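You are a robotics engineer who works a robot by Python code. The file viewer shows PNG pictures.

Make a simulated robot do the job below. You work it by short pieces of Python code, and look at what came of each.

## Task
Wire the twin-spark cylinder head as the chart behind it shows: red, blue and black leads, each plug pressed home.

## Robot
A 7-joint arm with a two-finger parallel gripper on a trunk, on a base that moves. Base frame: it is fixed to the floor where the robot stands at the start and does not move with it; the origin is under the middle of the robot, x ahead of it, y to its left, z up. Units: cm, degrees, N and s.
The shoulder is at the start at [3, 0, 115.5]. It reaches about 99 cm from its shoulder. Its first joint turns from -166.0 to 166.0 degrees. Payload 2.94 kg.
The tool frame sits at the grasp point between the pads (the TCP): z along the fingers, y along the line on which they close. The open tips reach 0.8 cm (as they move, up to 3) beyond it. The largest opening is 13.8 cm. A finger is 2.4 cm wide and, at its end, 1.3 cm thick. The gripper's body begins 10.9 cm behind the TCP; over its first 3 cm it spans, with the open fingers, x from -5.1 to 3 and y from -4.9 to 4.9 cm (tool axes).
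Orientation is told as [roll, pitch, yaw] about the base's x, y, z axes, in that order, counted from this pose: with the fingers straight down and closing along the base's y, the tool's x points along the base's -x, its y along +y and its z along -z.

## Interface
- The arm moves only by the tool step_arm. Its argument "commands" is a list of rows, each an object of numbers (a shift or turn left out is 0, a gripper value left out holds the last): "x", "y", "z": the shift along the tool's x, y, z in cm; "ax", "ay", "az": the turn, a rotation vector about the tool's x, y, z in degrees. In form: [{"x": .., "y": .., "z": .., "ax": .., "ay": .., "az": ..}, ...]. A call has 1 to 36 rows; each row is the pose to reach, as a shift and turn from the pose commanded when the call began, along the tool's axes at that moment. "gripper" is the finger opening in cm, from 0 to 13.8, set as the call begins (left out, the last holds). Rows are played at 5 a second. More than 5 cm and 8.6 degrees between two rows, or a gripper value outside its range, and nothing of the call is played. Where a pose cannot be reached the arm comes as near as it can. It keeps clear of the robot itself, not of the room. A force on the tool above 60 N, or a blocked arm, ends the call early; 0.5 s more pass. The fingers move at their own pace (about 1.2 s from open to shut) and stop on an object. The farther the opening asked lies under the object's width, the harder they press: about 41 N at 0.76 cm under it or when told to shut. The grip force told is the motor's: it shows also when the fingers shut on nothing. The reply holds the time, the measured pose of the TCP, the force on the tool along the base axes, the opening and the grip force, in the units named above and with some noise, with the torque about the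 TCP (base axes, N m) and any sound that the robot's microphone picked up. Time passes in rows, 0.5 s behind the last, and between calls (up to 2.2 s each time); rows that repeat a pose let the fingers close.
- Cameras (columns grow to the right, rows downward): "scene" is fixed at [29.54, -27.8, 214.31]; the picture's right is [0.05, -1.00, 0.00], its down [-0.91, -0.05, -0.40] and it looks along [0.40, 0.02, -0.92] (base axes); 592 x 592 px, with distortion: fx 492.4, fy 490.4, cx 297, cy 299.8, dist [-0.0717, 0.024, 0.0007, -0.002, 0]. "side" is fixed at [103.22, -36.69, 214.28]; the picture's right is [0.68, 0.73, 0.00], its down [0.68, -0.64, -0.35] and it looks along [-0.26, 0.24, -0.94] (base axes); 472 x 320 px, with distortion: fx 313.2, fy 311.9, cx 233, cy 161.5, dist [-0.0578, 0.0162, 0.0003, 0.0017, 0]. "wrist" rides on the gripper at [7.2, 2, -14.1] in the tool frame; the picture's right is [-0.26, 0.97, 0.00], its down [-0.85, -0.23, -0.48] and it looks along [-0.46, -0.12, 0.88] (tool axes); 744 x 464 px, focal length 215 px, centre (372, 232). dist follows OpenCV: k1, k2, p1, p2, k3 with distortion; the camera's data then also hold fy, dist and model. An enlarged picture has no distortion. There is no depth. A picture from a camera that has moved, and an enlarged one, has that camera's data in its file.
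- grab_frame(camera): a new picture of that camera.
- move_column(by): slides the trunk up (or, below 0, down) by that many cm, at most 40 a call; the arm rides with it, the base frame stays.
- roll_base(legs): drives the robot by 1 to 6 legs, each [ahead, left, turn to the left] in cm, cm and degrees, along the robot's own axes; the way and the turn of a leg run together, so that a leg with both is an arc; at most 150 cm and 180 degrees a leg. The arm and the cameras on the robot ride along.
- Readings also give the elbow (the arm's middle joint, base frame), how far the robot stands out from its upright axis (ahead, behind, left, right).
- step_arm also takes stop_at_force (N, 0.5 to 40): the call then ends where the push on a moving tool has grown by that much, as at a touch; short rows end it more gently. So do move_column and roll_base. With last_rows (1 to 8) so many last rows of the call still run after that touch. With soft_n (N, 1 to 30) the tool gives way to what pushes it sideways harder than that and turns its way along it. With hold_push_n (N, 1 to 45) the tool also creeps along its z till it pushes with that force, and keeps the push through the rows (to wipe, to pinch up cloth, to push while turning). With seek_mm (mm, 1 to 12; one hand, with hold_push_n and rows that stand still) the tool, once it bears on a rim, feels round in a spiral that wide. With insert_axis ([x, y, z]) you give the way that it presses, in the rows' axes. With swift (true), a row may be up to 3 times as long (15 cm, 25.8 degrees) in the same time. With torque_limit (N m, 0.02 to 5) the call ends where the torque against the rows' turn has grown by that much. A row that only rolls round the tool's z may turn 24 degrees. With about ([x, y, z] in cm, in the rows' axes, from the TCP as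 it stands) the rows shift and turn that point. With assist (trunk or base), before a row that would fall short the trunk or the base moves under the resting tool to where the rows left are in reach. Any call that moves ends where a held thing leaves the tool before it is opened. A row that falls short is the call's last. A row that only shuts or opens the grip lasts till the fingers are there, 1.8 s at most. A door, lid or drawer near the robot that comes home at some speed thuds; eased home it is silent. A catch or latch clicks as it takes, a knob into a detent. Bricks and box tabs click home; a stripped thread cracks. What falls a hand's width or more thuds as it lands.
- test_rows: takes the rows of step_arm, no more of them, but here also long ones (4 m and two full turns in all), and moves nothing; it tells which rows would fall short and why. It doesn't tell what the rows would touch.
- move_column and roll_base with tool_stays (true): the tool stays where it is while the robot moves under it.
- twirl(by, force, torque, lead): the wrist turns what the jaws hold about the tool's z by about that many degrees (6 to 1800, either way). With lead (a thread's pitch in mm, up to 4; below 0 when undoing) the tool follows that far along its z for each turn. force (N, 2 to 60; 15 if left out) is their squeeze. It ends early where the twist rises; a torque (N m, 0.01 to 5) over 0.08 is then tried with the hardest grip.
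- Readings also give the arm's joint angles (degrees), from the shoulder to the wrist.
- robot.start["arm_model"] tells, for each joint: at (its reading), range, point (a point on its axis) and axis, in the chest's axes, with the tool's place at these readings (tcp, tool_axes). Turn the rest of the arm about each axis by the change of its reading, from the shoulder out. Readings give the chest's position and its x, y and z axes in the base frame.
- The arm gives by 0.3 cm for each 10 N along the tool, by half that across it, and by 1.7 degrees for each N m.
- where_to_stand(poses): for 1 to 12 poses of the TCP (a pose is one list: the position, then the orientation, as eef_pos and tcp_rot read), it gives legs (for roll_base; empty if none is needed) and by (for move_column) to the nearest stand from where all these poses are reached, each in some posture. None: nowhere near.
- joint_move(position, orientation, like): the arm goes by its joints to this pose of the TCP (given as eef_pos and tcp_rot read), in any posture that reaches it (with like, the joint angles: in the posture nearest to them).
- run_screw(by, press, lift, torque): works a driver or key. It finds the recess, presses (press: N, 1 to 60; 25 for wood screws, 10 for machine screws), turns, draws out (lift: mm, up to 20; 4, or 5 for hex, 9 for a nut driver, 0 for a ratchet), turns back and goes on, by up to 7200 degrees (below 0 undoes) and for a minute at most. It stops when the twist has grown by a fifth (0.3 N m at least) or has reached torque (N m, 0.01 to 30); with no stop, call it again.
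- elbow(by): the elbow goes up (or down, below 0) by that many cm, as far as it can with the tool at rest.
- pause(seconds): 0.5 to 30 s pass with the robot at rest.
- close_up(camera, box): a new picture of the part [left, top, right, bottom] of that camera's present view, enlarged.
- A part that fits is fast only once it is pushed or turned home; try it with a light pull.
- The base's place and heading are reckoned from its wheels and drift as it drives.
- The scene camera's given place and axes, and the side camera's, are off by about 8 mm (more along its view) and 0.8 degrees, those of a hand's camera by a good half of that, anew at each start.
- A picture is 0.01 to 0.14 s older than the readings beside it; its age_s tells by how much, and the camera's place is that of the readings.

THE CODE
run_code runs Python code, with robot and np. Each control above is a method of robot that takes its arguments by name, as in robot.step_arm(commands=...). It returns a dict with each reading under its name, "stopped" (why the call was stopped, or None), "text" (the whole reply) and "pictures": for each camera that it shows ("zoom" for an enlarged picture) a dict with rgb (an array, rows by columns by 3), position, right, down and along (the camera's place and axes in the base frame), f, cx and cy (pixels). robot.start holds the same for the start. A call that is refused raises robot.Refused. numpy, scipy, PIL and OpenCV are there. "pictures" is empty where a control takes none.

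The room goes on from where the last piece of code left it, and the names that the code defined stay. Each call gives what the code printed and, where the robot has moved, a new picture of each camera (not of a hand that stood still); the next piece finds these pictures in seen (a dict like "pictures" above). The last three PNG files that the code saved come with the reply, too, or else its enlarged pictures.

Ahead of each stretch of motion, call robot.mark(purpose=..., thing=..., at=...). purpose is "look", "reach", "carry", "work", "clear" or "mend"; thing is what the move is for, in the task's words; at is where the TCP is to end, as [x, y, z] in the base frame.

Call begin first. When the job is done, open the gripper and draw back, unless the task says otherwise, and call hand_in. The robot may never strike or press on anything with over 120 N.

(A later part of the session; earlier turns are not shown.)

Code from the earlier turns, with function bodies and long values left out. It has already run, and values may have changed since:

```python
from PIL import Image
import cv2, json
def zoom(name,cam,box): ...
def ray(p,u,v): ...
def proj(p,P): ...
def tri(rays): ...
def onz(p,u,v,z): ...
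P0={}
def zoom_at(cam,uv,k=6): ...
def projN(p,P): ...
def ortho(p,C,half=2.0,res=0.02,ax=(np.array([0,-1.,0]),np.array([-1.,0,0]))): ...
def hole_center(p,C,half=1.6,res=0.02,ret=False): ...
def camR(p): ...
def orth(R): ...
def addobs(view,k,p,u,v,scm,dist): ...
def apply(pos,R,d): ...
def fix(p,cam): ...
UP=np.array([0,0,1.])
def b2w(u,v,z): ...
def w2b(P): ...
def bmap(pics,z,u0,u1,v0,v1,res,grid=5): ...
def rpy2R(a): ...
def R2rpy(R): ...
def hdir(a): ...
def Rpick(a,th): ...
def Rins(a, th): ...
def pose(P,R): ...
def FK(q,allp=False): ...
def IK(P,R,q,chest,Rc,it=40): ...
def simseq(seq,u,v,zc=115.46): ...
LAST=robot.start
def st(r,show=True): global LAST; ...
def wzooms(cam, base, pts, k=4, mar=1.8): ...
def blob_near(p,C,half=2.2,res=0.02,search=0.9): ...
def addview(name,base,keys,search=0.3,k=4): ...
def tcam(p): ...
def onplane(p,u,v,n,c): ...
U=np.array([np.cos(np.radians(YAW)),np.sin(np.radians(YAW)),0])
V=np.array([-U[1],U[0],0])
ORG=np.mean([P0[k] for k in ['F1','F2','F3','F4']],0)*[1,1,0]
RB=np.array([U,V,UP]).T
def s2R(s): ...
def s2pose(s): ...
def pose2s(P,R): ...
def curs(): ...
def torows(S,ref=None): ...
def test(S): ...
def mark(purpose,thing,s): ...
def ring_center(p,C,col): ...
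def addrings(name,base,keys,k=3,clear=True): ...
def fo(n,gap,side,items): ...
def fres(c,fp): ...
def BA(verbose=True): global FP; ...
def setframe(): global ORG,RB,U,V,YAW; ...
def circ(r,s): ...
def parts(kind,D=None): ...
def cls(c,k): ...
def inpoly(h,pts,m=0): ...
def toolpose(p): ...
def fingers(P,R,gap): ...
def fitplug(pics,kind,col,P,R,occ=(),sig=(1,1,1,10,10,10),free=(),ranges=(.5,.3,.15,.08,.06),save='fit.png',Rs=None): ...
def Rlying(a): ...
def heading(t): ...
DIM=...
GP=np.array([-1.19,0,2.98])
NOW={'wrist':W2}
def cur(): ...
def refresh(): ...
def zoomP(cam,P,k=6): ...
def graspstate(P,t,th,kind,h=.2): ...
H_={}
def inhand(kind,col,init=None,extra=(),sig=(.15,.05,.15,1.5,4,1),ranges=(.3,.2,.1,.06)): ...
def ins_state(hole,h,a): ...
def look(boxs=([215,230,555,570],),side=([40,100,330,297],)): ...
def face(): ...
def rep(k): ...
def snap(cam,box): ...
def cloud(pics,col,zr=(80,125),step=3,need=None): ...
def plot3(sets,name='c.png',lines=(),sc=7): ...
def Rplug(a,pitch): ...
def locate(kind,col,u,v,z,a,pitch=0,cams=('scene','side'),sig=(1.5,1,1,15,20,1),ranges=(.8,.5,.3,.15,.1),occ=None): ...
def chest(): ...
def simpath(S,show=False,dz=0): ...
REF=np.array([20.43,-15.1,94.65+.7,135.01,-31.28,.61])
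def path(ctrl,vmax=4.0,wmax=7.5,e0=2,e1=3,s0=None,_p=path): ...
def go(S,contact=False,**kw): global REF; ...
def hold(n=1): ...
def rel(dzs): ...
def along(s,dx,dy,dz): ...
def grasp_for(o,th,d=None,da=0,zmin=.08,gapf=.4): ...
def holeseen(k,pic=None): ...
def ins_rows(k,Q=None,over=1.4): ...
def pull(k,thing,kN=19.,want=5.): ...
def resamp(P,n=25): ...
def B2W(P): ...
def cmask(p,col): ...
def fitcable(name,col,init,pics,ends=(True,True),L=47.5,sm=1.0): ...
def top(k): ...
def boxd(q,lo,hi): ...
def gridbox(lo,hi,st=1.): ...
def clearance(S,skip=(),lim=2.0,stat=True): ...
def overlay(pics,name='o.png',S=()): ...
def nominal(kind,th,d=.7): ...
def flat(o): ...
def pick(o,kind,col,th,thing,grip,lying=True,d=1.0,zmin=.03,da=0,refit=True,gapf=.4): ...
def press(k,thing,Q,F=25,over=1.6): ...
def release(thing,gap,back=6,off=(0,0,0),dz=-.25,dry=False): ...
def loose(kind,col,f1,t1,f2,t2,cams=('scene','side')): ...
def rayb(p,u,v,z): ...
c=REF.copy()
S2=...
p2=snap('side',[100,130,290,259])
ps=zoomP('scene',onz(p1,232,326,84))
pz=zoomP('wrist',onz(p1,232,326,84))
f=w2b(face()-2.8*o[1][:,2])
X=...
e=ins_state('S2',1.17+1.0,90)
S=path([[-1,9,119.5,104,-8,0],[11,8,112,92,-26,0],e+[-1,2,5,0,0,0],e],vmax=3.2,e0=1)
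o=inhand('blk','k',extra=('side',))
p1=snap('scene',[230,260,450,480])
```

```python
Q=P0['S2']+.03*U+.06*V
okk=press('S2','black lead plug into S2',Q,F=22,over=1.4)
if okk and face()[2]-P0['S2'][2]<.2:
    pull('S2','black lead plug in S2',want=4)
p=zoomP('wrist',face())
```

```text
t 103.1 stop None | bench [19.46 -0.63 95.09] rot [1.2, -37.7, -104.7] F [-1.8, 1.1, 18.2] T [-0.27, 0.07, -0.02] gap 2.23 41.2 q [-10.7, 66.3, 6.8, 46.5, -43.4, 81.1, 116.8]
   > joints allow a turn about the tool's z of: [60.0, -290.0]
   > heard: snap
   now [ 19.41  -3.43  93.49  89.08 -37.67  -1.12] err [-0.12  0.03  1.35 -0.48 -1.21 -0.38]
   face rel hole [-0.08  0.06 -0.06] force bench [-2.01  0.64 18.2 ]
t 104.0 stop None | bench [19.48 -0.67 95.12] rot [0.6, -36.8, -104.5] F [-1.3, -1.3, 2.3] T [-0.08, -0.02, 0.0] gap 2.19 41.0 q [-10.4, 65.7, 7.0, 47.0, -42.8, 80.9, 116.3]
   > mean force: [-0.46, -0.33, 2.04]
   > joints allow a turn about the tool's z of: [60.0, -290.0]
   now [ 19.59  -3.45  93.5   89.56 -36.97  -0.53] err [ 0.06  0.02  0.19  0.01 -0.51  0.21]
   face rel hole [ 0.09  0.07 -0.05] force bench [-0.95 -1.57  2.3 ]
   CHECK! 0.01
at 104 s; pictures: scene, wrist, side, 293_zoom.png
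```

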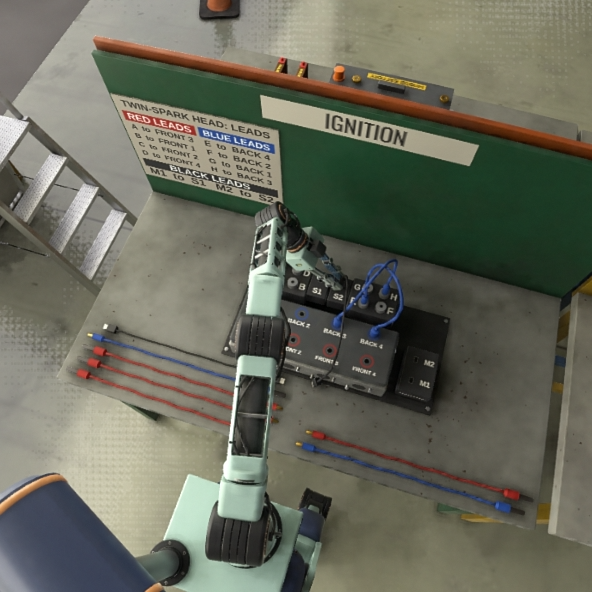

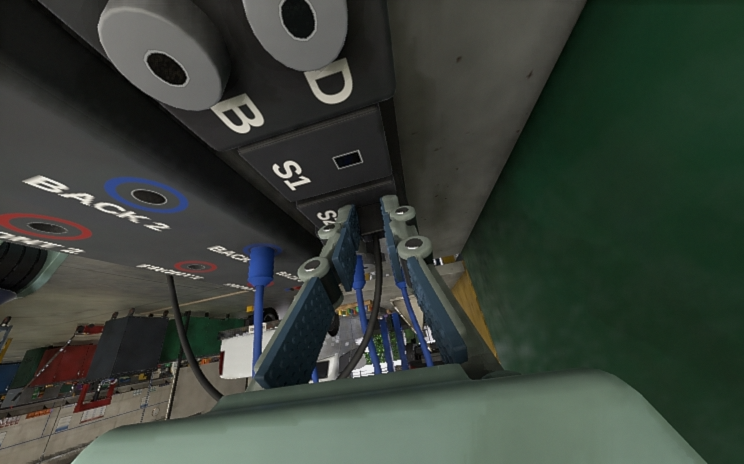

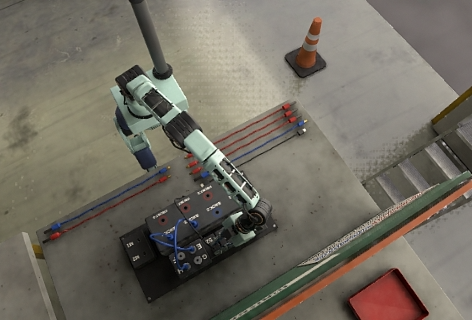

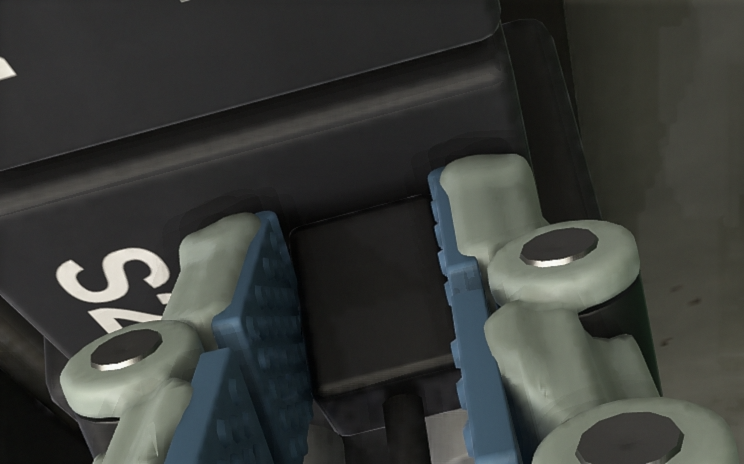

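```python
def pull(k,thing,want=5.):
    fz=LAST['wrist_force'][2];z0=face()[2];d=(fz+want)/(14. if P0[k]@U-ORG@U>14 and abs(REF[3]-90)<30 else 18.)
    S=rel([d*.6,d,d,d]);mark('work',thing,S[-1]);r=go(S,contact=True);rep(k)
    mf=r.get('mean force',r['wrist_force'])[2]
    ok=mf<-2.2 and face()[2]-z0<.22 and face()[2]-P0[k][2]<.25
    print('   HOLDS' if ok else '   CHECK!',round(face()[2]-z0,2));return ok
if pull('S2','black lead plug in S2',want=4):
    release('black lead plug in S2',3.2,back=8,off=(0,1,0))
p1=snap('scene',[250,250,420,420]);p2=snap('side',[120,160,280,268])
Image.fromarray(p1['rgb']).save('a.png');Image.fromarray(p2['rgb']).save('b.png')
ps=zoomP('scene',b2w(-7,-4,82));Image.fromarray(ps['rgb']).save('c.png')
```

```text
t 104.9 stop None | bench [19.54 -0.74 95.2 ] rot [0.3, -36.6, -104.2] F [-2.7, -0.9, -6.8] T [0.09, -0.02, -0.02] gap 2.19 40.9 q [-10.2, 65.8, 7.1, 46.5, -42.5, 81.2, 115.8]
   > mean force: [-2.3, -0.73, -6.09]
   > joints allow a turn about the tool's z of: [60.0, -290.0]
   now [ 19.46  -3.44  93.43  89.69 -36.52  -0.22] err [-0.07  0.03 -0.33  0.13 -0.06  0.53]
   face rel hole [-0.05  0.09 -0.11] force bench [-2.41 -1.52 -6.8 ]
   HOLDS -0.06
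  clearance: {}
t 106.8 stop None | bench [ 19.54   5.24 101.82] rot [1.1, -37.0, -104.6] F [0.5, -1.4, 0.4] T [-0.02, 0.0, -0.03] gap 3.19 0.1 q [-15.8, 66.1, 6.9, 35.2, -41.0, 92.2, 113.1]
   > joints allow a turn about the tool's z of: [60.0, -290.0]
   now [ 19.42   2.4  100.09  89.26 -36.91  -0.83] err [-0.05  0.11  0.15 -0.3  -0.45 -0.09]
at 107 s; pictures: scene, wrist, side, a.png, b.png, c.png
```

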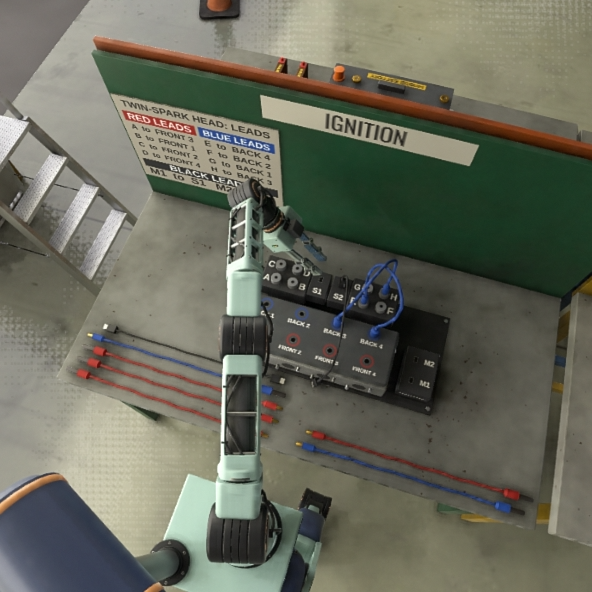

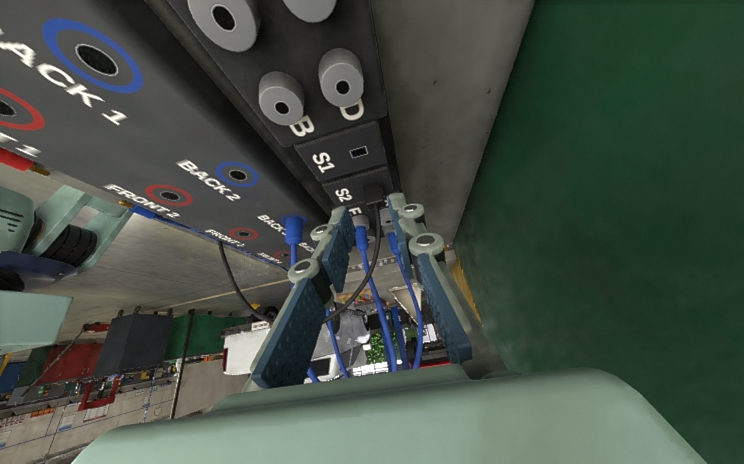

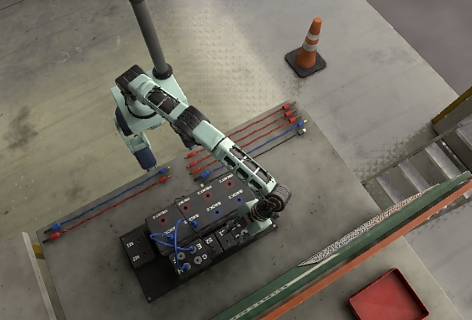

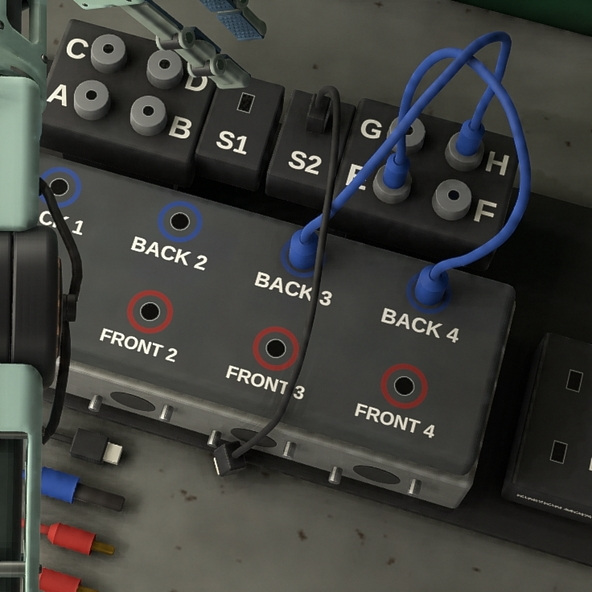

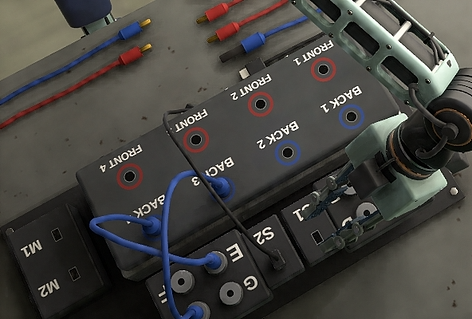

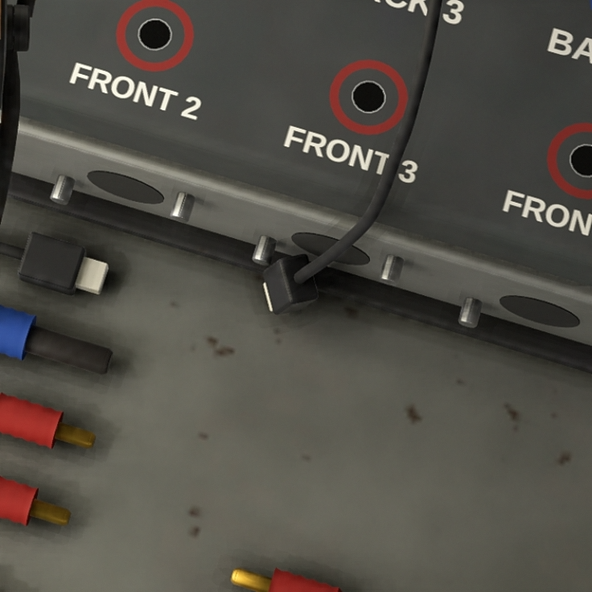

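```python
pw=fix(NOW['wrist'],'wrist')
X=fitcable('K2','k',[top('S2'),(18,-3.3,101),(12,-4,105),(4,-5.5,104),(-3,-6.5,98),(-6.3,-6,91),(-6.8,-4.3,84)],[p1,p2,pw],ends=(True,False));print(X[::2])
overlay([p1,p2])
def Rfrom(t,y):
    t=t/np.linalg.norm(t);y=y-t*(y@t);y/=np.linalg.norm(y);return np.array([np.cross(y,t),y,t]).T
t0=RB@np.array([0.0,.3,-1]);Pf=onz(ps,283,292,81.3);print(w2b(Pf))
ok=fitplug([ps],'blk','k',Pf,Rfrom(t0,hdir(28)),sig=(.5,.5,.15,15,15,15),ranges=(.4,.25,.15,.1))
print(w2b(ok[0]),RB.T@ok[1][:,2],heading(ok[1][:,1]))
```

```text
[[ 19.52  -3.01  94.78]
 [ 19.09  -3.4   98.65]
 [ 17.3   -4.29 102.03]
 [ 14.2   -5.24 104.21]
 [ 10.35  -5.89 104.67]
 [  6.42  -6.35 104.39]
 [  2.57  -6.86 103.65]
 [ -0.79  -7.22 101.69]
 [ -3.08  -7.21  98.5 ]
 [ -4.64  -6.92  94.89]
 [ -5.6   -6.23  91.13]
 [ -5.42  -5.32  87.3 ]
 [ -4.29  -4.98  83.54]]
[-6.84 -3.33 81.3 ]
fit blk n 95 med px 0.33 dx [ 0.1   0.07 -0.07  4.43  1.5  -5.43] sd [0.06 0.02 0.17 0.32 0.25 0.59] {}
[-6.82 -3.23 81.41] [-0.08  0.27 -0.96] 32.448600749492876
at 107 s; pictures: o.png, fit.png
```

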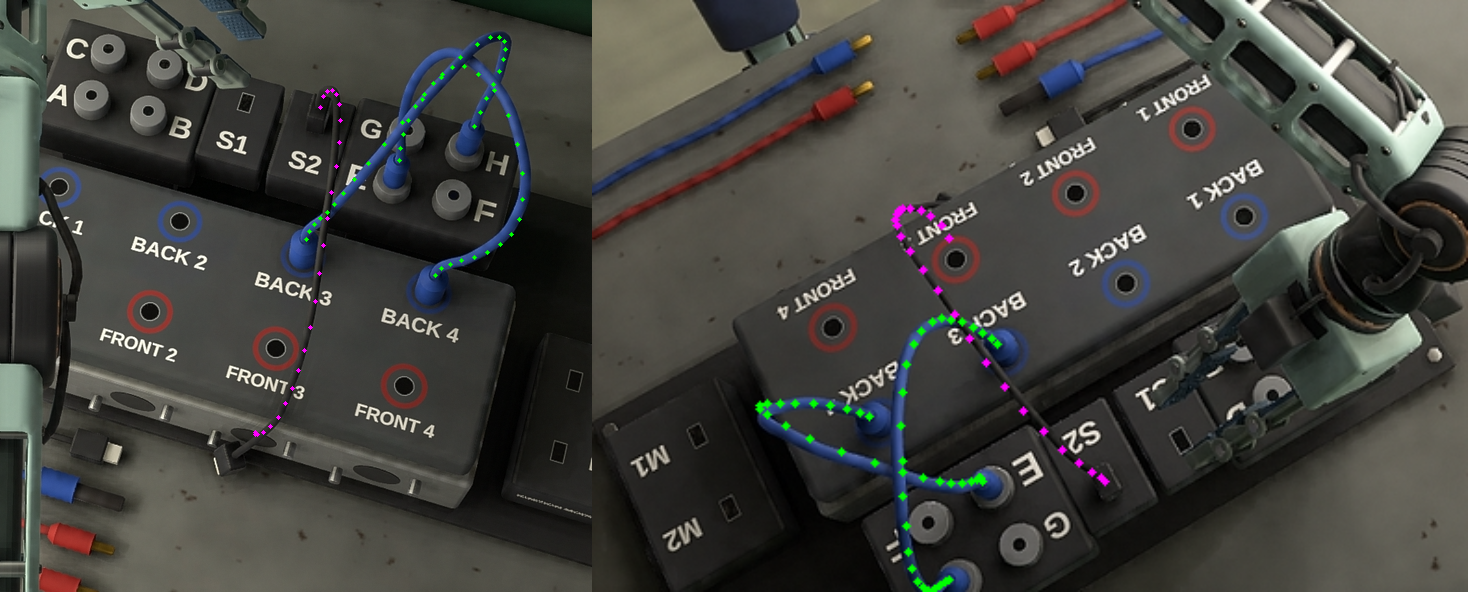

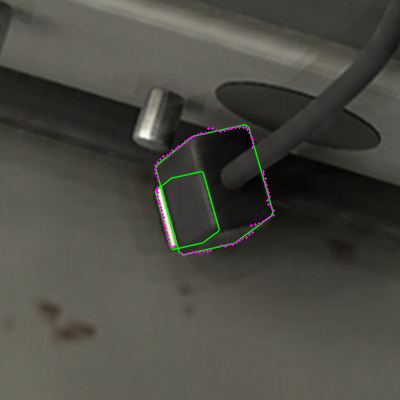

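```python
def grasp_gen(o,a,th,d,gapf=.3):
    P,t=o[0],o[1][:,2];n=hdir(a)*1.0 if abs(t[2])>.7 else UP*1.0
    n=n-t*(n@t);n/=np.linalg.norm(n);c_,s_=np.cos(np.radians(th)),np.sin(np.radians(th))
    x=c_*t+s_*n;z=s_*t-c_*n;R=np.array([x,np.cross(z,x),z]).T
    K=P-t*(2.4*c_+gapf)-d*n
    return pose2s(K-R@GP,R)
g=grasp_gen(ok,203,55,.6);print(g);hv=along(g,0,0,-5.5)
S=path([[14,10,106,95,-33,0],[-4,12,105,140,-28,0],[-15,-3,99,190,-30,g[5]*.7],along(g,0,0,-10),hv],e0=1);print(len(S));clearance(S);clearance([g]);simpath(np.vstack([S,g]));test(np.vstack([S,along(g,0,0,-3),g]))
```

```text
[ -6.13  -3.45  83.03 191.09 -35.15 -20.12]
20
  clearance: {'studs/tips': (1.4, 19)}
  clearance: {'K2/tips': (1.4, 0), 'head/tips': (0.2, 0), 'head/fingers': (0.8, 0), 'studs/tips': (0.6, 0), 'studs/fingers': (1.1, 0)}
  ik end [-101.  -57. -132.  137.  -41.   -2.  -25.] worst err 12.9 min margin 0 elbow [-38. -30. 133.]
22 rows: would fall short: row 12, 13, 14, 15, 16, 17, 18, 19, 20, 21, 22 (row 12: joint 4 at its end (1 is at the shoulder); short by 1.8 cm and 5.0 degrees; another posture of the arm reaches the last pose; with assist the robot looks for a place from which the rows are in reach)
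at 107 s; pictures: scene, wrist, side
```

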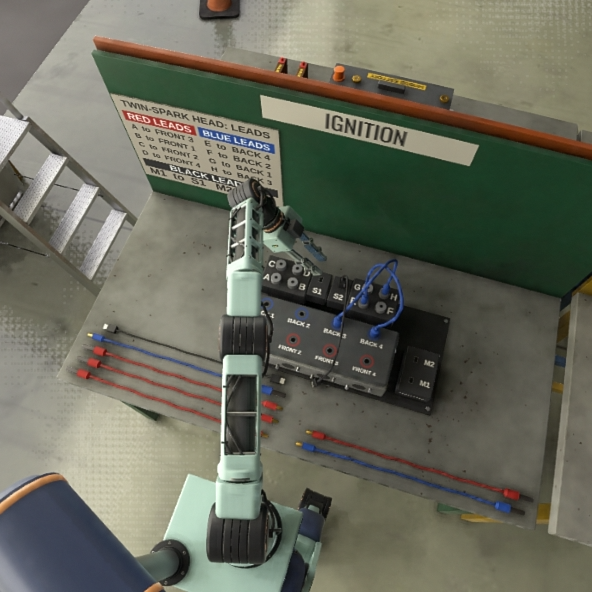

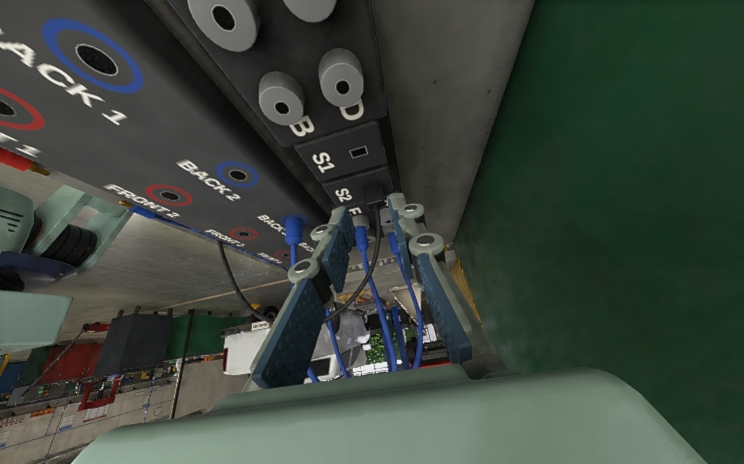

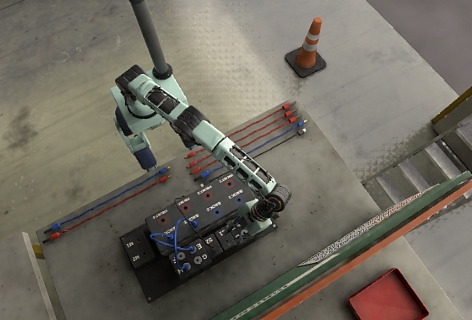

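```python
g=grasp_gen(ok,203,60,.6);print(g);hv=along(g,0,0,-5)
S=path([[14,10,107,95,-28,0],[-2,12,108,130,-5,0],[-13,0,102,175,-8,-14],along(g,0,0,-11)+[0,0,0,0,5,0],hv],e0=1);print(len(S));clearance(S);clearance([g])
for i in range(4,len(S)+1,4): simpath(S[:i])
simpath(np.vstack([S,g]));test(np.vstack([S,along(g,0,0,-3),g]))
```

```text
[ -6.15  -3.4   82.86 193.08 -30.44 -19.04]
21
  clearance: {'studs/tips': (0.8, 20), 'head/tips': (1.9, 20)}
  clearance: {'K2/tips': (1.5, 0), 'K2/fingers': (1.9, 0), 'head/tips': (0.1, 0), 'head/fingers': (0.6, 0), 'studs/tips': (0.5, 0), 'studs/fingers': (0.8, 0)}
  ik end [-12.  38.  16.  74. -34.  77. 112.] worst err 0.0 min margin 24 elbow [-23.   6. 142.]
  ik end [  4.  14.  27. 105. -20.  58.  83.] worst err 0.0 min margin 24 elbow [-35.   1. 150.]
  ik end [ 21.  -2.  26. 128.   6.  43.  25.] worst err 0.0 min margin 19 elbow [-44.   1. 152.]
  ik end [ 30.   3.   8. 141.  38.  34. -56.] worst err 0.0 min margin 6 elbow [-42.  -2. 151.]
  ik end [  48.   30.   12.  137.   72.   30. -124.] worst err 0.0 min margin 6 elbow [-32. -15. 145.]
  ik end [  48.   41.   18.  135.   89.   23. -141.] worst err 0.0 min margin 6 elbow [-29. -18. 141.]
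23 rows: every row is in reach
at 107 s; pictures: scene, wrist, side
```

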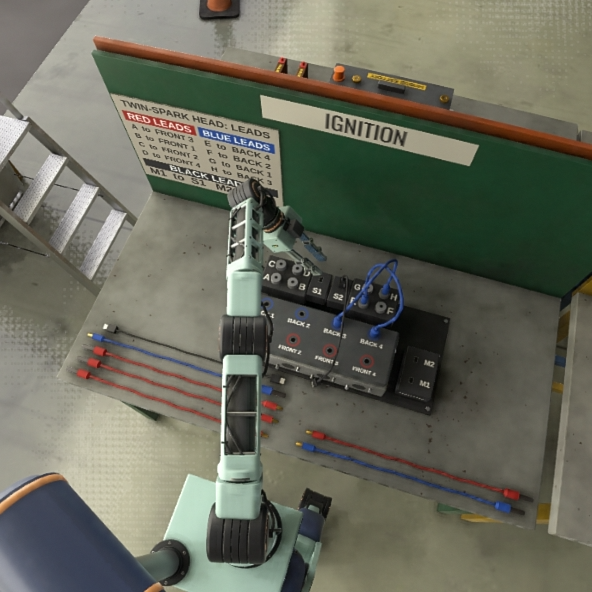

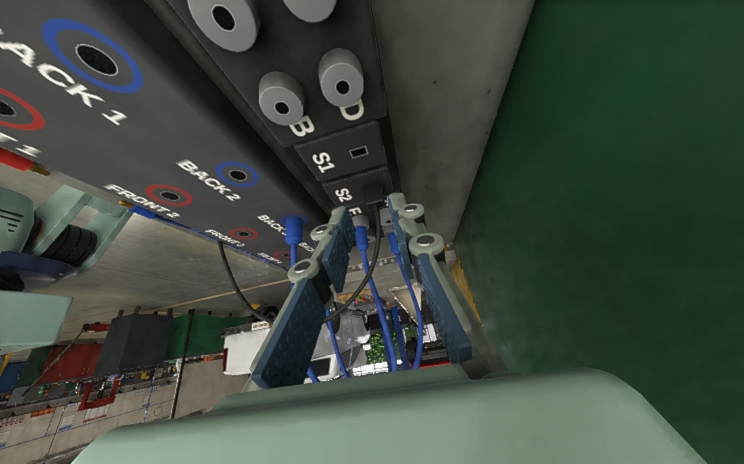

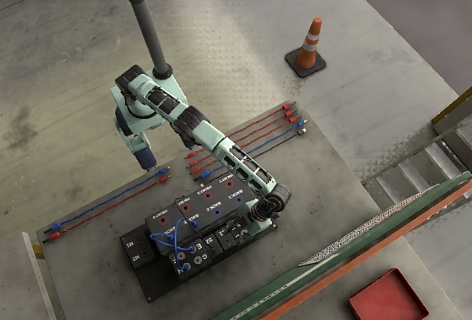

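```python
mark('reach','black lead other plug',hv);go(S,gripper=2.3)
pz=zoomP('wrist',ok[0])
ok2=fitplug([pz,ps],'blk','k',ok[0],ok[1],sig=(.4,.4,.4,8,8,8),ranges=(.4,.25,.15,.08),occ=fingers(*cur(),LAST['finger_gap']))
print(w2b(ok2[0]),RB.T@ok2[1][:,2],heading(ok2[1][:,1]))
Image.fromarray(pz['rgb']).save('a.png')
```

```text
t 111.3 stop None | bench [-10.17  -6.96  88.62] rot [19.2, -30.3, -0.5] F [-0.1, -0.4, -0.3] T [0.03, 0.0, -0.01] gap 2.27 0.0 q [51.1, 32.8, 16.2, 136.9, 73.8, 27.8, -127.2]
   > joints allow a turn about the tool's z of: [300.0, -180.0]
   now [ -7.94  -5.56  86.91 193.43 -30.45 -19.14] err [ 0.17 -0.03 -0.03  0.35 -0.02 -0.1 ]
fit blk n 163 med px 0.93 dx [-0.15  0.1   0.07 -1.31 -0.05 -0.74] sd [0.01 0.01 0.01 0.25 0.12 0.28] {}
[-6.66 -3.27 81.31] [-0.06  0.28 -0.96] 32.81049202470763
at 111 s; pictures: scene, wrist, side, fit.png, a.png
```

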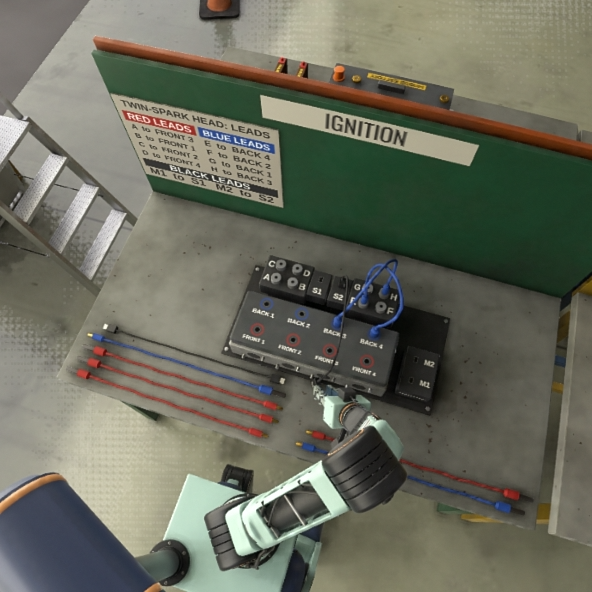

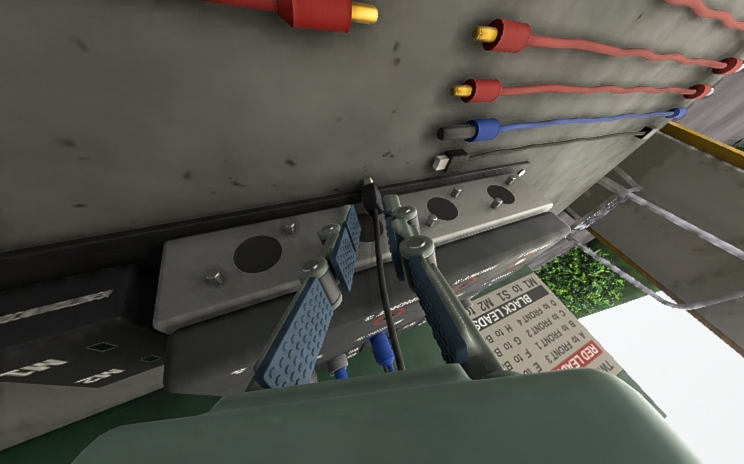

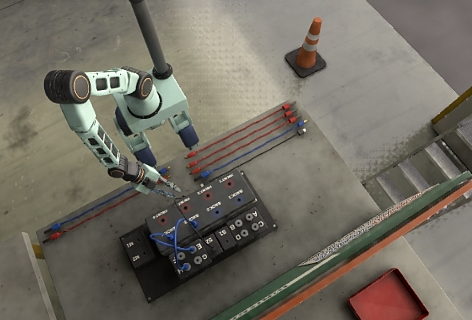

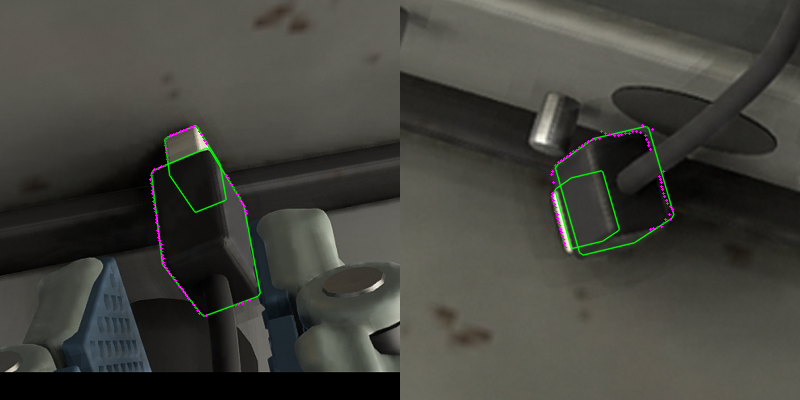

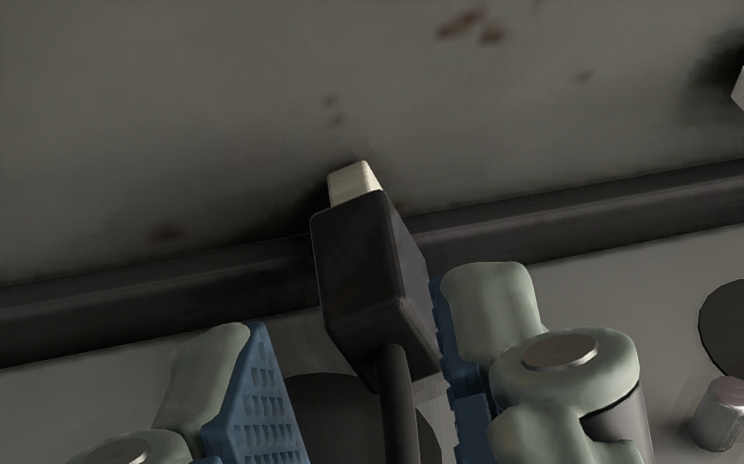

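```python
g=grasp_gen(ok2,203,60,.55);print(g)
S=path([along(g,0,0,-2.5),g],vmax=1.2,e0=1,e1=2)
mark('reach','black lead other plug',g);r=go(S,contact=True,stop_at_force=5)
if not r['stopped']:
    go(hold(2),contact=True,gripper=.3)
    t=ok2[1][:,2];P,R=cur()
    o=inhand('blk','k',init=(ok2[0],Rfrom(t,np.cross(R[:,1],t)*np.sign(np.cross(R[:,1],t)@ok2[1][:,1]))),sig=(.3,.15,.3,3,6,2));print(H_['r'])
    Image.fromarray(H_['pic']['rgb']).save('a.png')
```

```text
[ -6.06  -3.49  82.77 192.47 -31.62 -19.52]
t 113.8 stop None | bench [-8.38 -4.81 84.53] rot [20.1, -31.7, -1.8] F [-0.8, -0.3, 1.1] T [0.06, -0.02, 0.03] gap 2.27 0.1 q [51.9, 42.6, 20.8, 135.3, 91.4, 22.8, -145.1]
   > joints allow a turn about the tool's z of: [310.0, -270.0]
   now [ -6.09  -3.46  82.76 191.98 -31.78 -20.  ] err [-0.03  0.03 -0.01 -0.49 -0.16 -0.48]
t 114.7 stop None | bench [-8.38 -4.81 84.54] rot [19.9, -31.8, -1.9] F [-0.2, -0.2, -0.4] T [-0.01, -0.02, 0.02] gap 1.53 40.7 q [51.9, 42.6, 20.8, 135.3, 91.4, 22.8, -145.1]
   > mean force: [-0.12, 0.23, -0.1]
   > joints allow a turn about the tool's z of: [310.0, -270.0]
   now [ -6.09  -3.46  82.76 191.98 -31.79 -19.98] err [-0.03  0.02 -0.01 -0.49 -0.16 -0.46]
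fit blk n 48 med px 0.27 dx [ 0.13  0.06  0.03 -1.44  1.5   0.91] sd [0.01 0.01 0.03 0.23 0.44 0.22] {}
in hand [0.14 0.02 4.02] tip [0.76 0.05 5.02] theta 58.2 side 1.4 | world face [-6.77 -3.23 81.23] tip [-6.88 -2.88 80.12]
[[-0.01 -0.85  0.53]
 [ 1.   -0.    0.02]
 [-0.02  0.53  0.85]]
at 115 s; pictures: scene, wrist, side, fit.png, a.png
```

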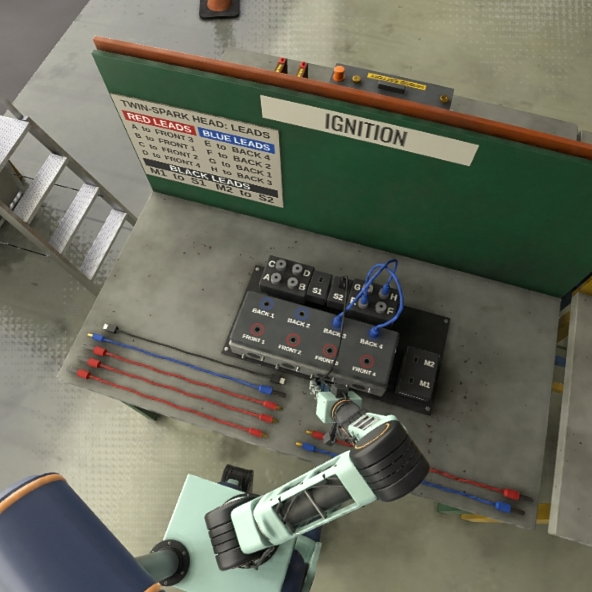

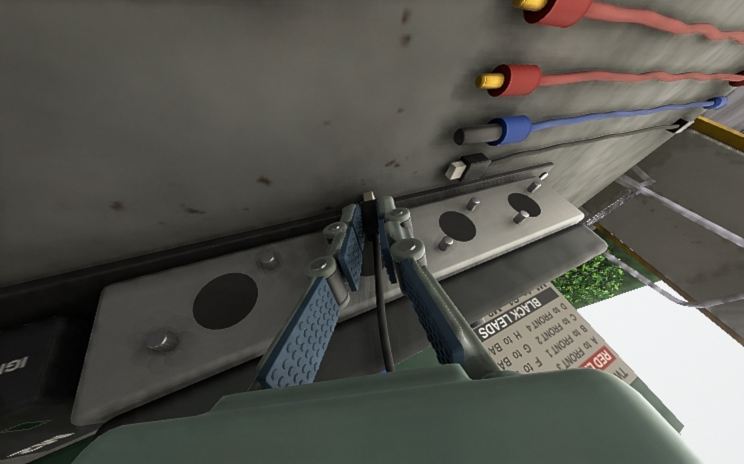

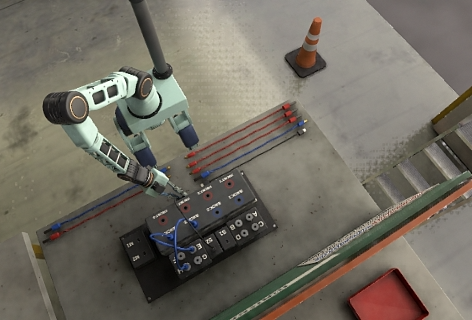

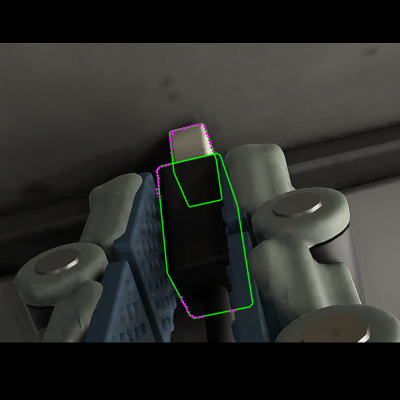

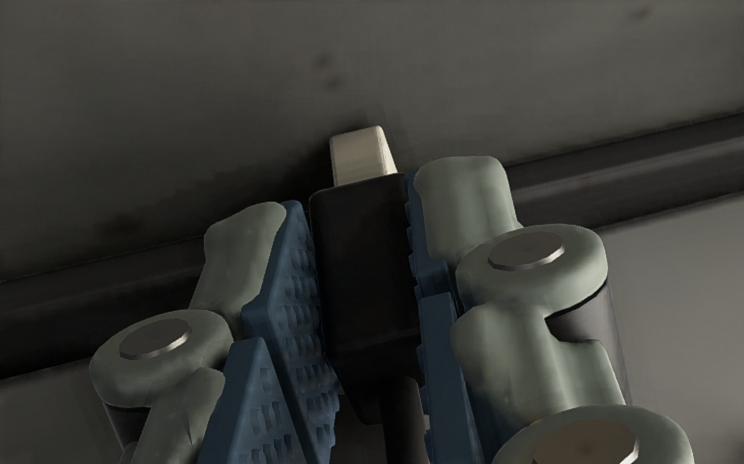

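```python
def blk_state(k,h,a):
    for _ in range(2):
        e=ins_state(k,h,a);y=s2R(e)@H_['r'][:,1];err=(heading(y)+90)%180-90;a-=err
    H_['a']=a;return ins_state(k,h,a)
def ins_rows(k,Q=None,over=1.4):
    c=REF;off=np.zeros(6)
    if Q is not None: off[:2]=(w2b(Q)-w2b(P0[k]))[:2]
    Lp=DIM[H_['kind']]['Lp'];h0=face()[2]-P0[k][2]
    if H_['kind']=='blk': e=blk_state(k,0,H_['a'])
    else: a=c[3];e=ins_state(k,0,a);e=ins_state(k,0,a+(a-e[3]))
    e=e+off
    hs=[(h0+Lp+.3)/2,Lp+.3]+list(np.linspace(Lp,-over,int(np.ceil((Lp+over)/.45))+1))
    S=np.array([e+[0,0,h,0,0,0] for h in hs]);S[0,[0,1,3,4,5]]=(.2*c+.8*S[0])[[0,1,3,4,5]]
    return S
e=blk_state('M2',1.17+1.0,180);c=REF.copy();print(e)
S=path([c+[-3,-1.5,4,0,2,0],[-10,-12,96,188,-22,-12],[-5,-26,98,182,-26,-2],e+[-1.5,0,4.5,0,0,0],e],vmax=3.0);print(len(S));clearance(S,skip=('K2',));simpath(S);test(S)
```

```text
[  7.07 -27.99  89.74 180.88 -31.79   1.6 ]
17
  clearance: {'head/tips': (0.6, 0), 'head/fingers': (1.3, 0), 'studs/tips': (1.1, 1), 'studs/fingers': (1.0, 0)}
  ik end [ 47.  38.  13. 110.  59.  13. -95.] worst err 0.0 min margin 9 elbow [-29. -17. 142.]
17 rows: every row is in reach
at 115 s; pictures: scene, wrist, side
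```

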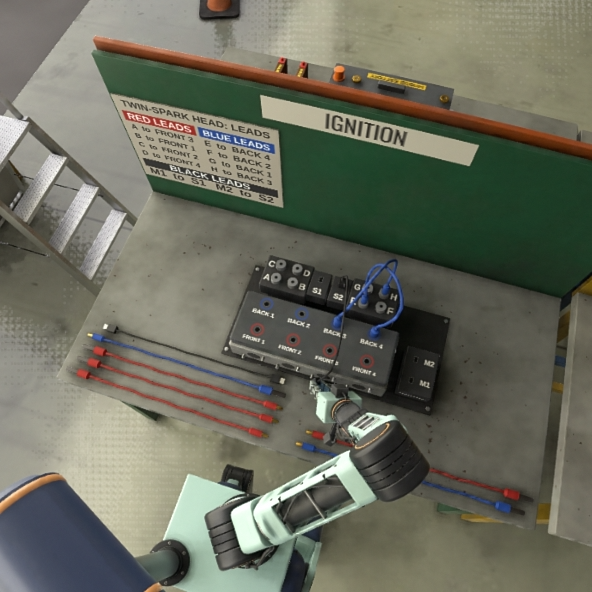

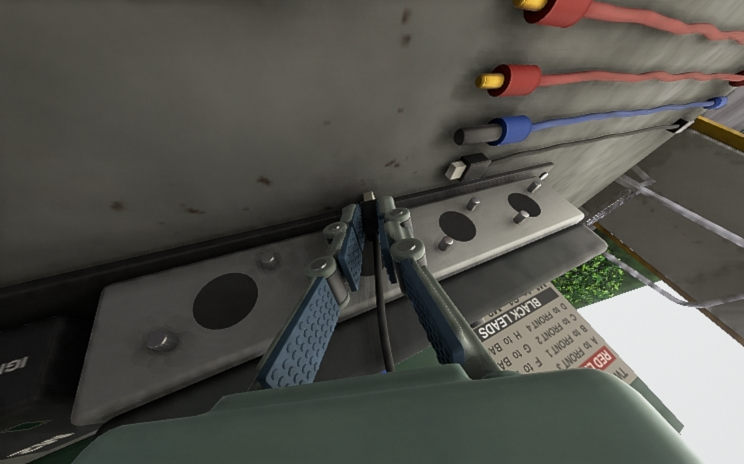

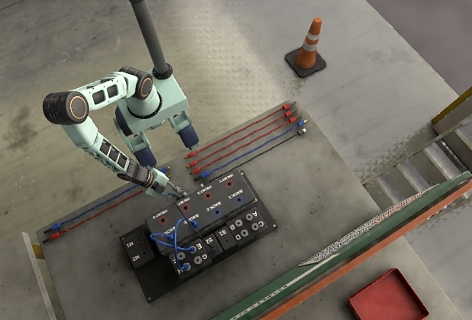

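```python
print(S[:,:3].round(1).tolist())
mark('carry','black lead to M2',e);go(S)
o=inhand('blk','k',extra=('side',));print(heading(o[1][:,1]))
Q=holeseen('M2');holeseen('M1')
Image.fromarray(H_['pic']['rgb']).save('a.png')
p2=snap('side',[110,180,250,275]);Image.fromarray(p2['rgb']).save('b.png')
```

```text
[[-6.6, -3.8, 83.5], [-7.5, -4.5, 85.1], [-8.5, -6.0, 87.5], [-9.0, -7.8, 89.8], [-9.2, -9.8, 91.9], [-9.0, -12.1, 93.7], [-8.5, -14.7, 95.2], [-7.8, -17.3, 96.2], [-6.6, -20.0, 96.8], [-4.9, -22.4, 96.9], [-2.8, -24.5, 96.7], [-0.3, -26.0, 96.0], [2.2, -27.0, 94.9], [4.6, -27.6, 93.3], [6.1, -27.9, 91.7], [6.8, -28.0, 90.4], [7.1, -28.0, 89.7]]
t 118.6 stop None | bench [  4.19 -27.92  91.55] rot [-1.5, -31.4, -13.3] F [0.2, 0.7, 0.0] T [-0.01, -0.01, -0.01] gap 1.53 41.0 q [47.3, 37.3, 12.8, 110.8, 57.9, 12.3, -93.8]
   > joints allow a turn about the tool's z of: [280.0, -190.0]
   now [  6.77 -27.98  89.62 180.65 -31.64   1.51] err [-0.31  0.01 -0.12 -0.23  0.14 -0.09]
fit blk n 81 med px 0.38 dx [-0.01  0.   -0.01 -0.21  1.05 -0.18] sd [0.   0.   0.01 0.24 0.32 0.22] {}
in hand [0.14 0.02 4.02] tip [0.77 0.05 5.  ] theta 57.2 side 1.4 | world face [  6.18 -27.99  88.04] tip [  6.16 -27.99  86.87]
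0.05868868777812873
hole M2 seen-map [-0. -0.] dia 3.63 REJECTED
hole M1 seen-map [-0.01  0.  ] dia 1.31
at 119 s; pictures: scene, wrist, side, fit.png, a.png, b.png
```

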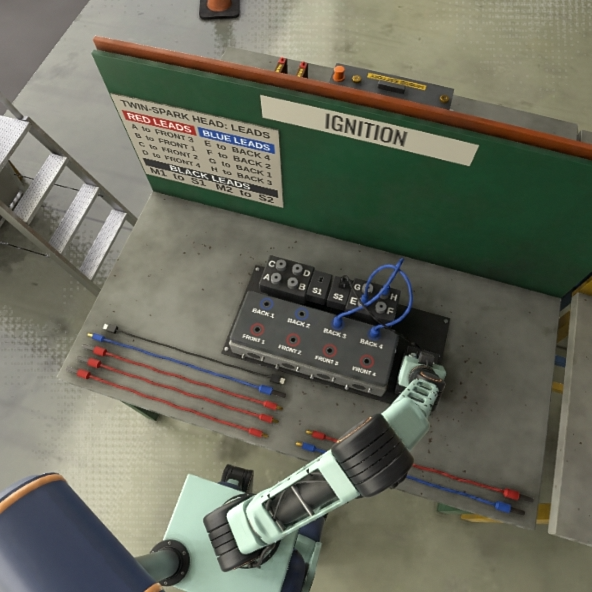

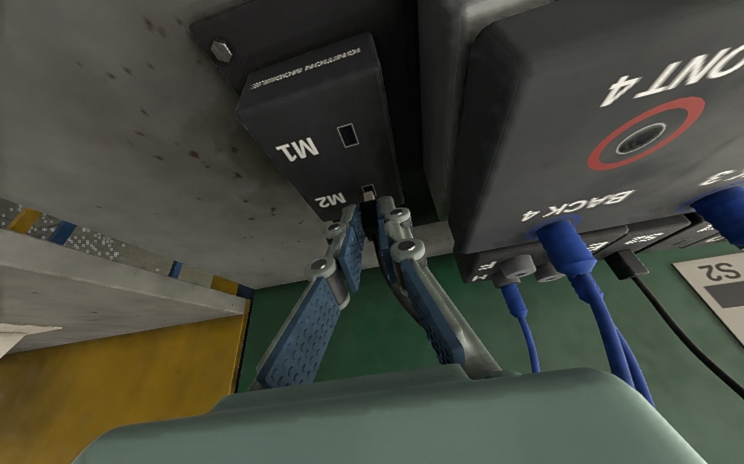

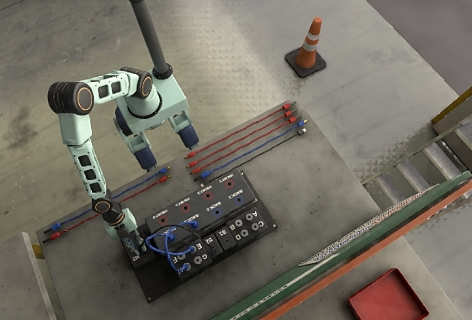

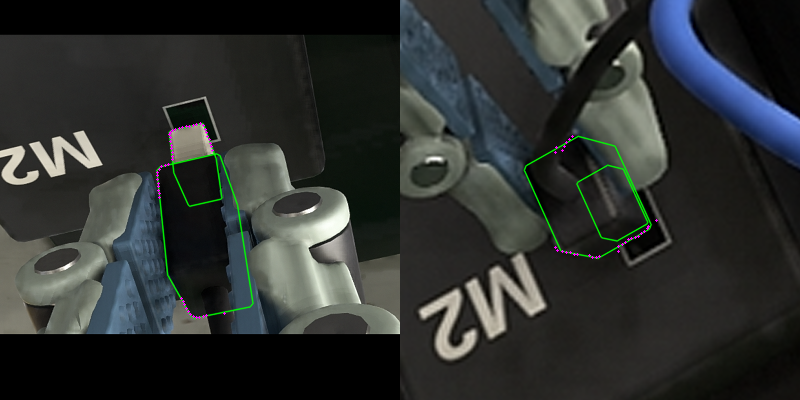

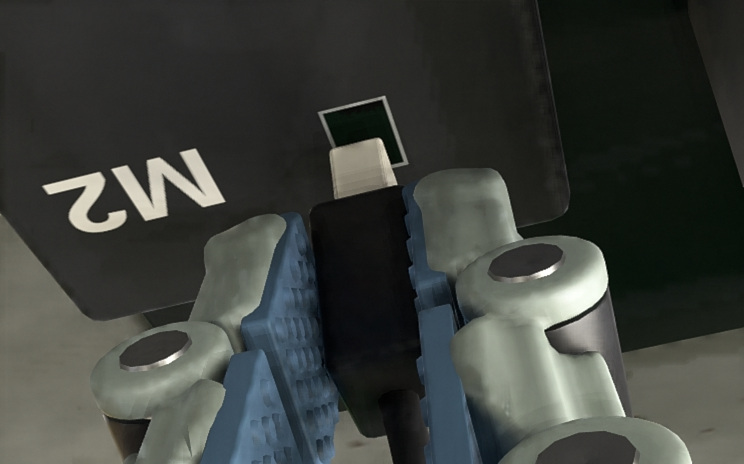

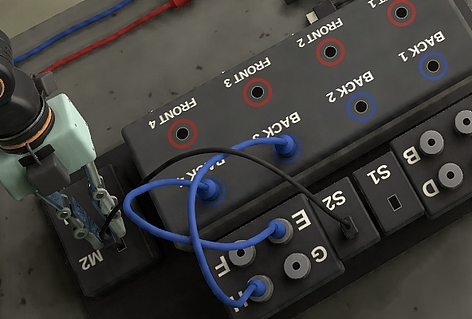

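```python
print(w2b(P0['M2']))
if press('M2','black lead plug into M2',None,F=22,over=1.4) and face()[2]-P0['M2'][2]<.2:
    if pull('M2','black lead plug in M2',want=5):
        release('black lead plug in M2',2.6,back=8,off=(-1.5,-.5,0))
p1=snap('scene',[290,235,460,405]);p2=snap('side',[105,180,255,282])
Image.fromarray(p1['rgb']).save('a.png');Image.fromarray(p2['rgb']).save('b.png')
```

```text
[  6.49 -28.01  85.98]
t 120.7 stop stopped in row 8: the force on the tool changed by as much as was asked; the commanded pose now lies on the row's line, as far along as the tool got | bench [  4.49 -27.87  90.44] rot [-1.4, -33.4, -13.0] F [-3.7, 1.7, 4.6] T [0.05, 0.03, 0.05] gap 1.53 40.6 q [55.1, 40.7, 21.8, 111.3, 60.7, 7.5, -100.7]
   > joints allow a turn about the tool's z of: [290.0, -200.0]
   > stopped in row 8: the force on the tool changed by as much as was asked; the commanded pose now lies on the row's line, as far along as the tool got
   now [  7.11 -27.98  88.62 180.78 -33.42   1.38] err [ 0.07  0.01  2.45  0.08 -0.58 -0.34]
   face rel hole [0.08 0.01 1.04] force bench [-4.    0.77  4.6 ]
at 121 s; pictures: scene, wrist, side, a.png, b.png
```

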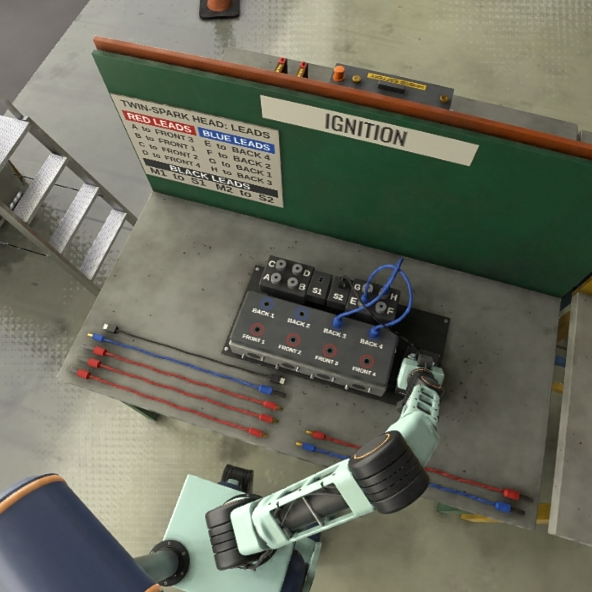

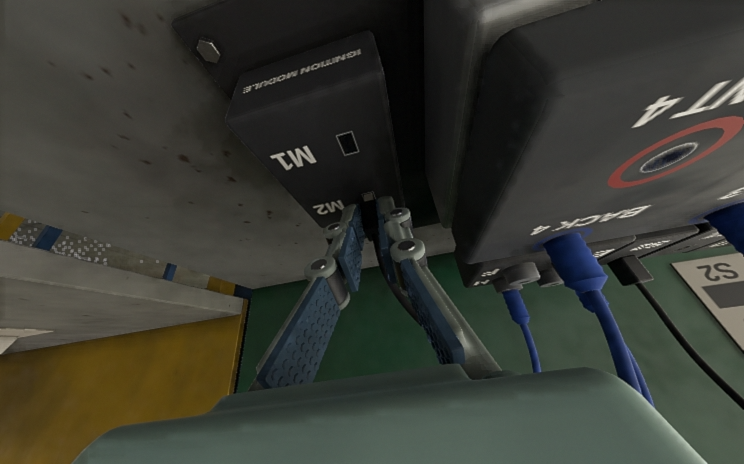

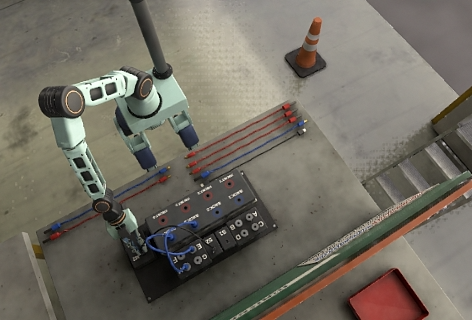

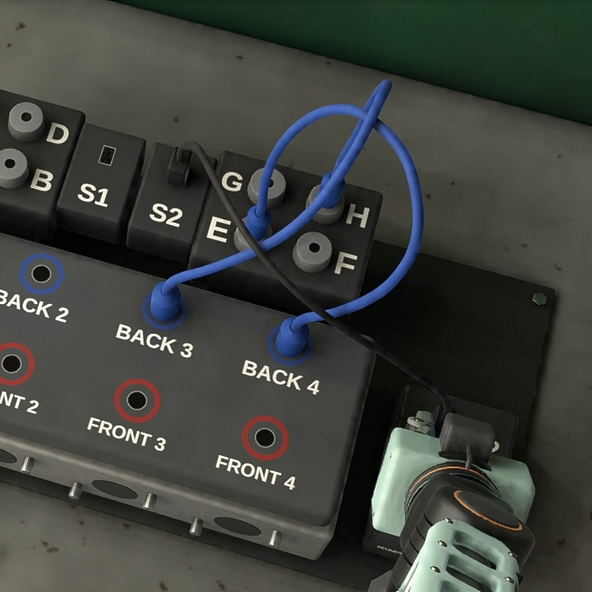

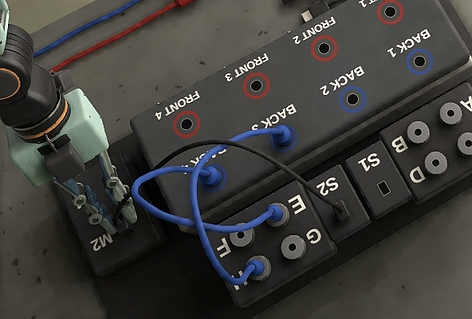

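```python
o=inhand('blk','k',extra=('side',));print(heading(o[1][:,1]))
pz=H_['pic'];Q1=holeseen('M1')
im=cv2.resize(pz['rgb'][60:260,260:480],None,fx=4,fy=4,interpolation=cv2.INTER_CUBIC)
im=(255*(im/255.)**.6).astype(np.uint8)
for a_,b_ in((.75,.45),):
    uv=(projN(pz,np.array([P0['M2']+(Q1-P0['M1'])+i*a_*U+j*b_*V for i,j in((1,1),(1,-1),(-1,-1),(-1,1))]))-[260,60])*4+1.5
    cv2.polylines(im,[uv.round().astype(np.int32)],True,(255,0,0),1)
Image.fromarray(im).save('a.png')
ps=zoomP('side',P0['M2']);Image.fromarray((255*(ortho(ps,P0['M2'],3,.01,(-V,-U))/255.)**.6).astype(np.uint8)).save('b.png')
```

```text
fit blk n 76 med px 0.41 dx [-0.03 -0.01 -0.01  0.96 -3.5  -0.14] sd [0.01 0.   0.01 0.22 0.29 0.21] {}
in hand [0.11 0.01 4.01] tip [0.69 0.02 5.03] theta 60.7 side 0.5 | world face [  6.59 -28.    87.04] tip [  6.67 -28.02  85.88]
359.95844897997654
hole M1 seen-map [ 0.14 -0.01] dia 1.32
at 121 s; pictures: fit.png, a.png, b.png
```

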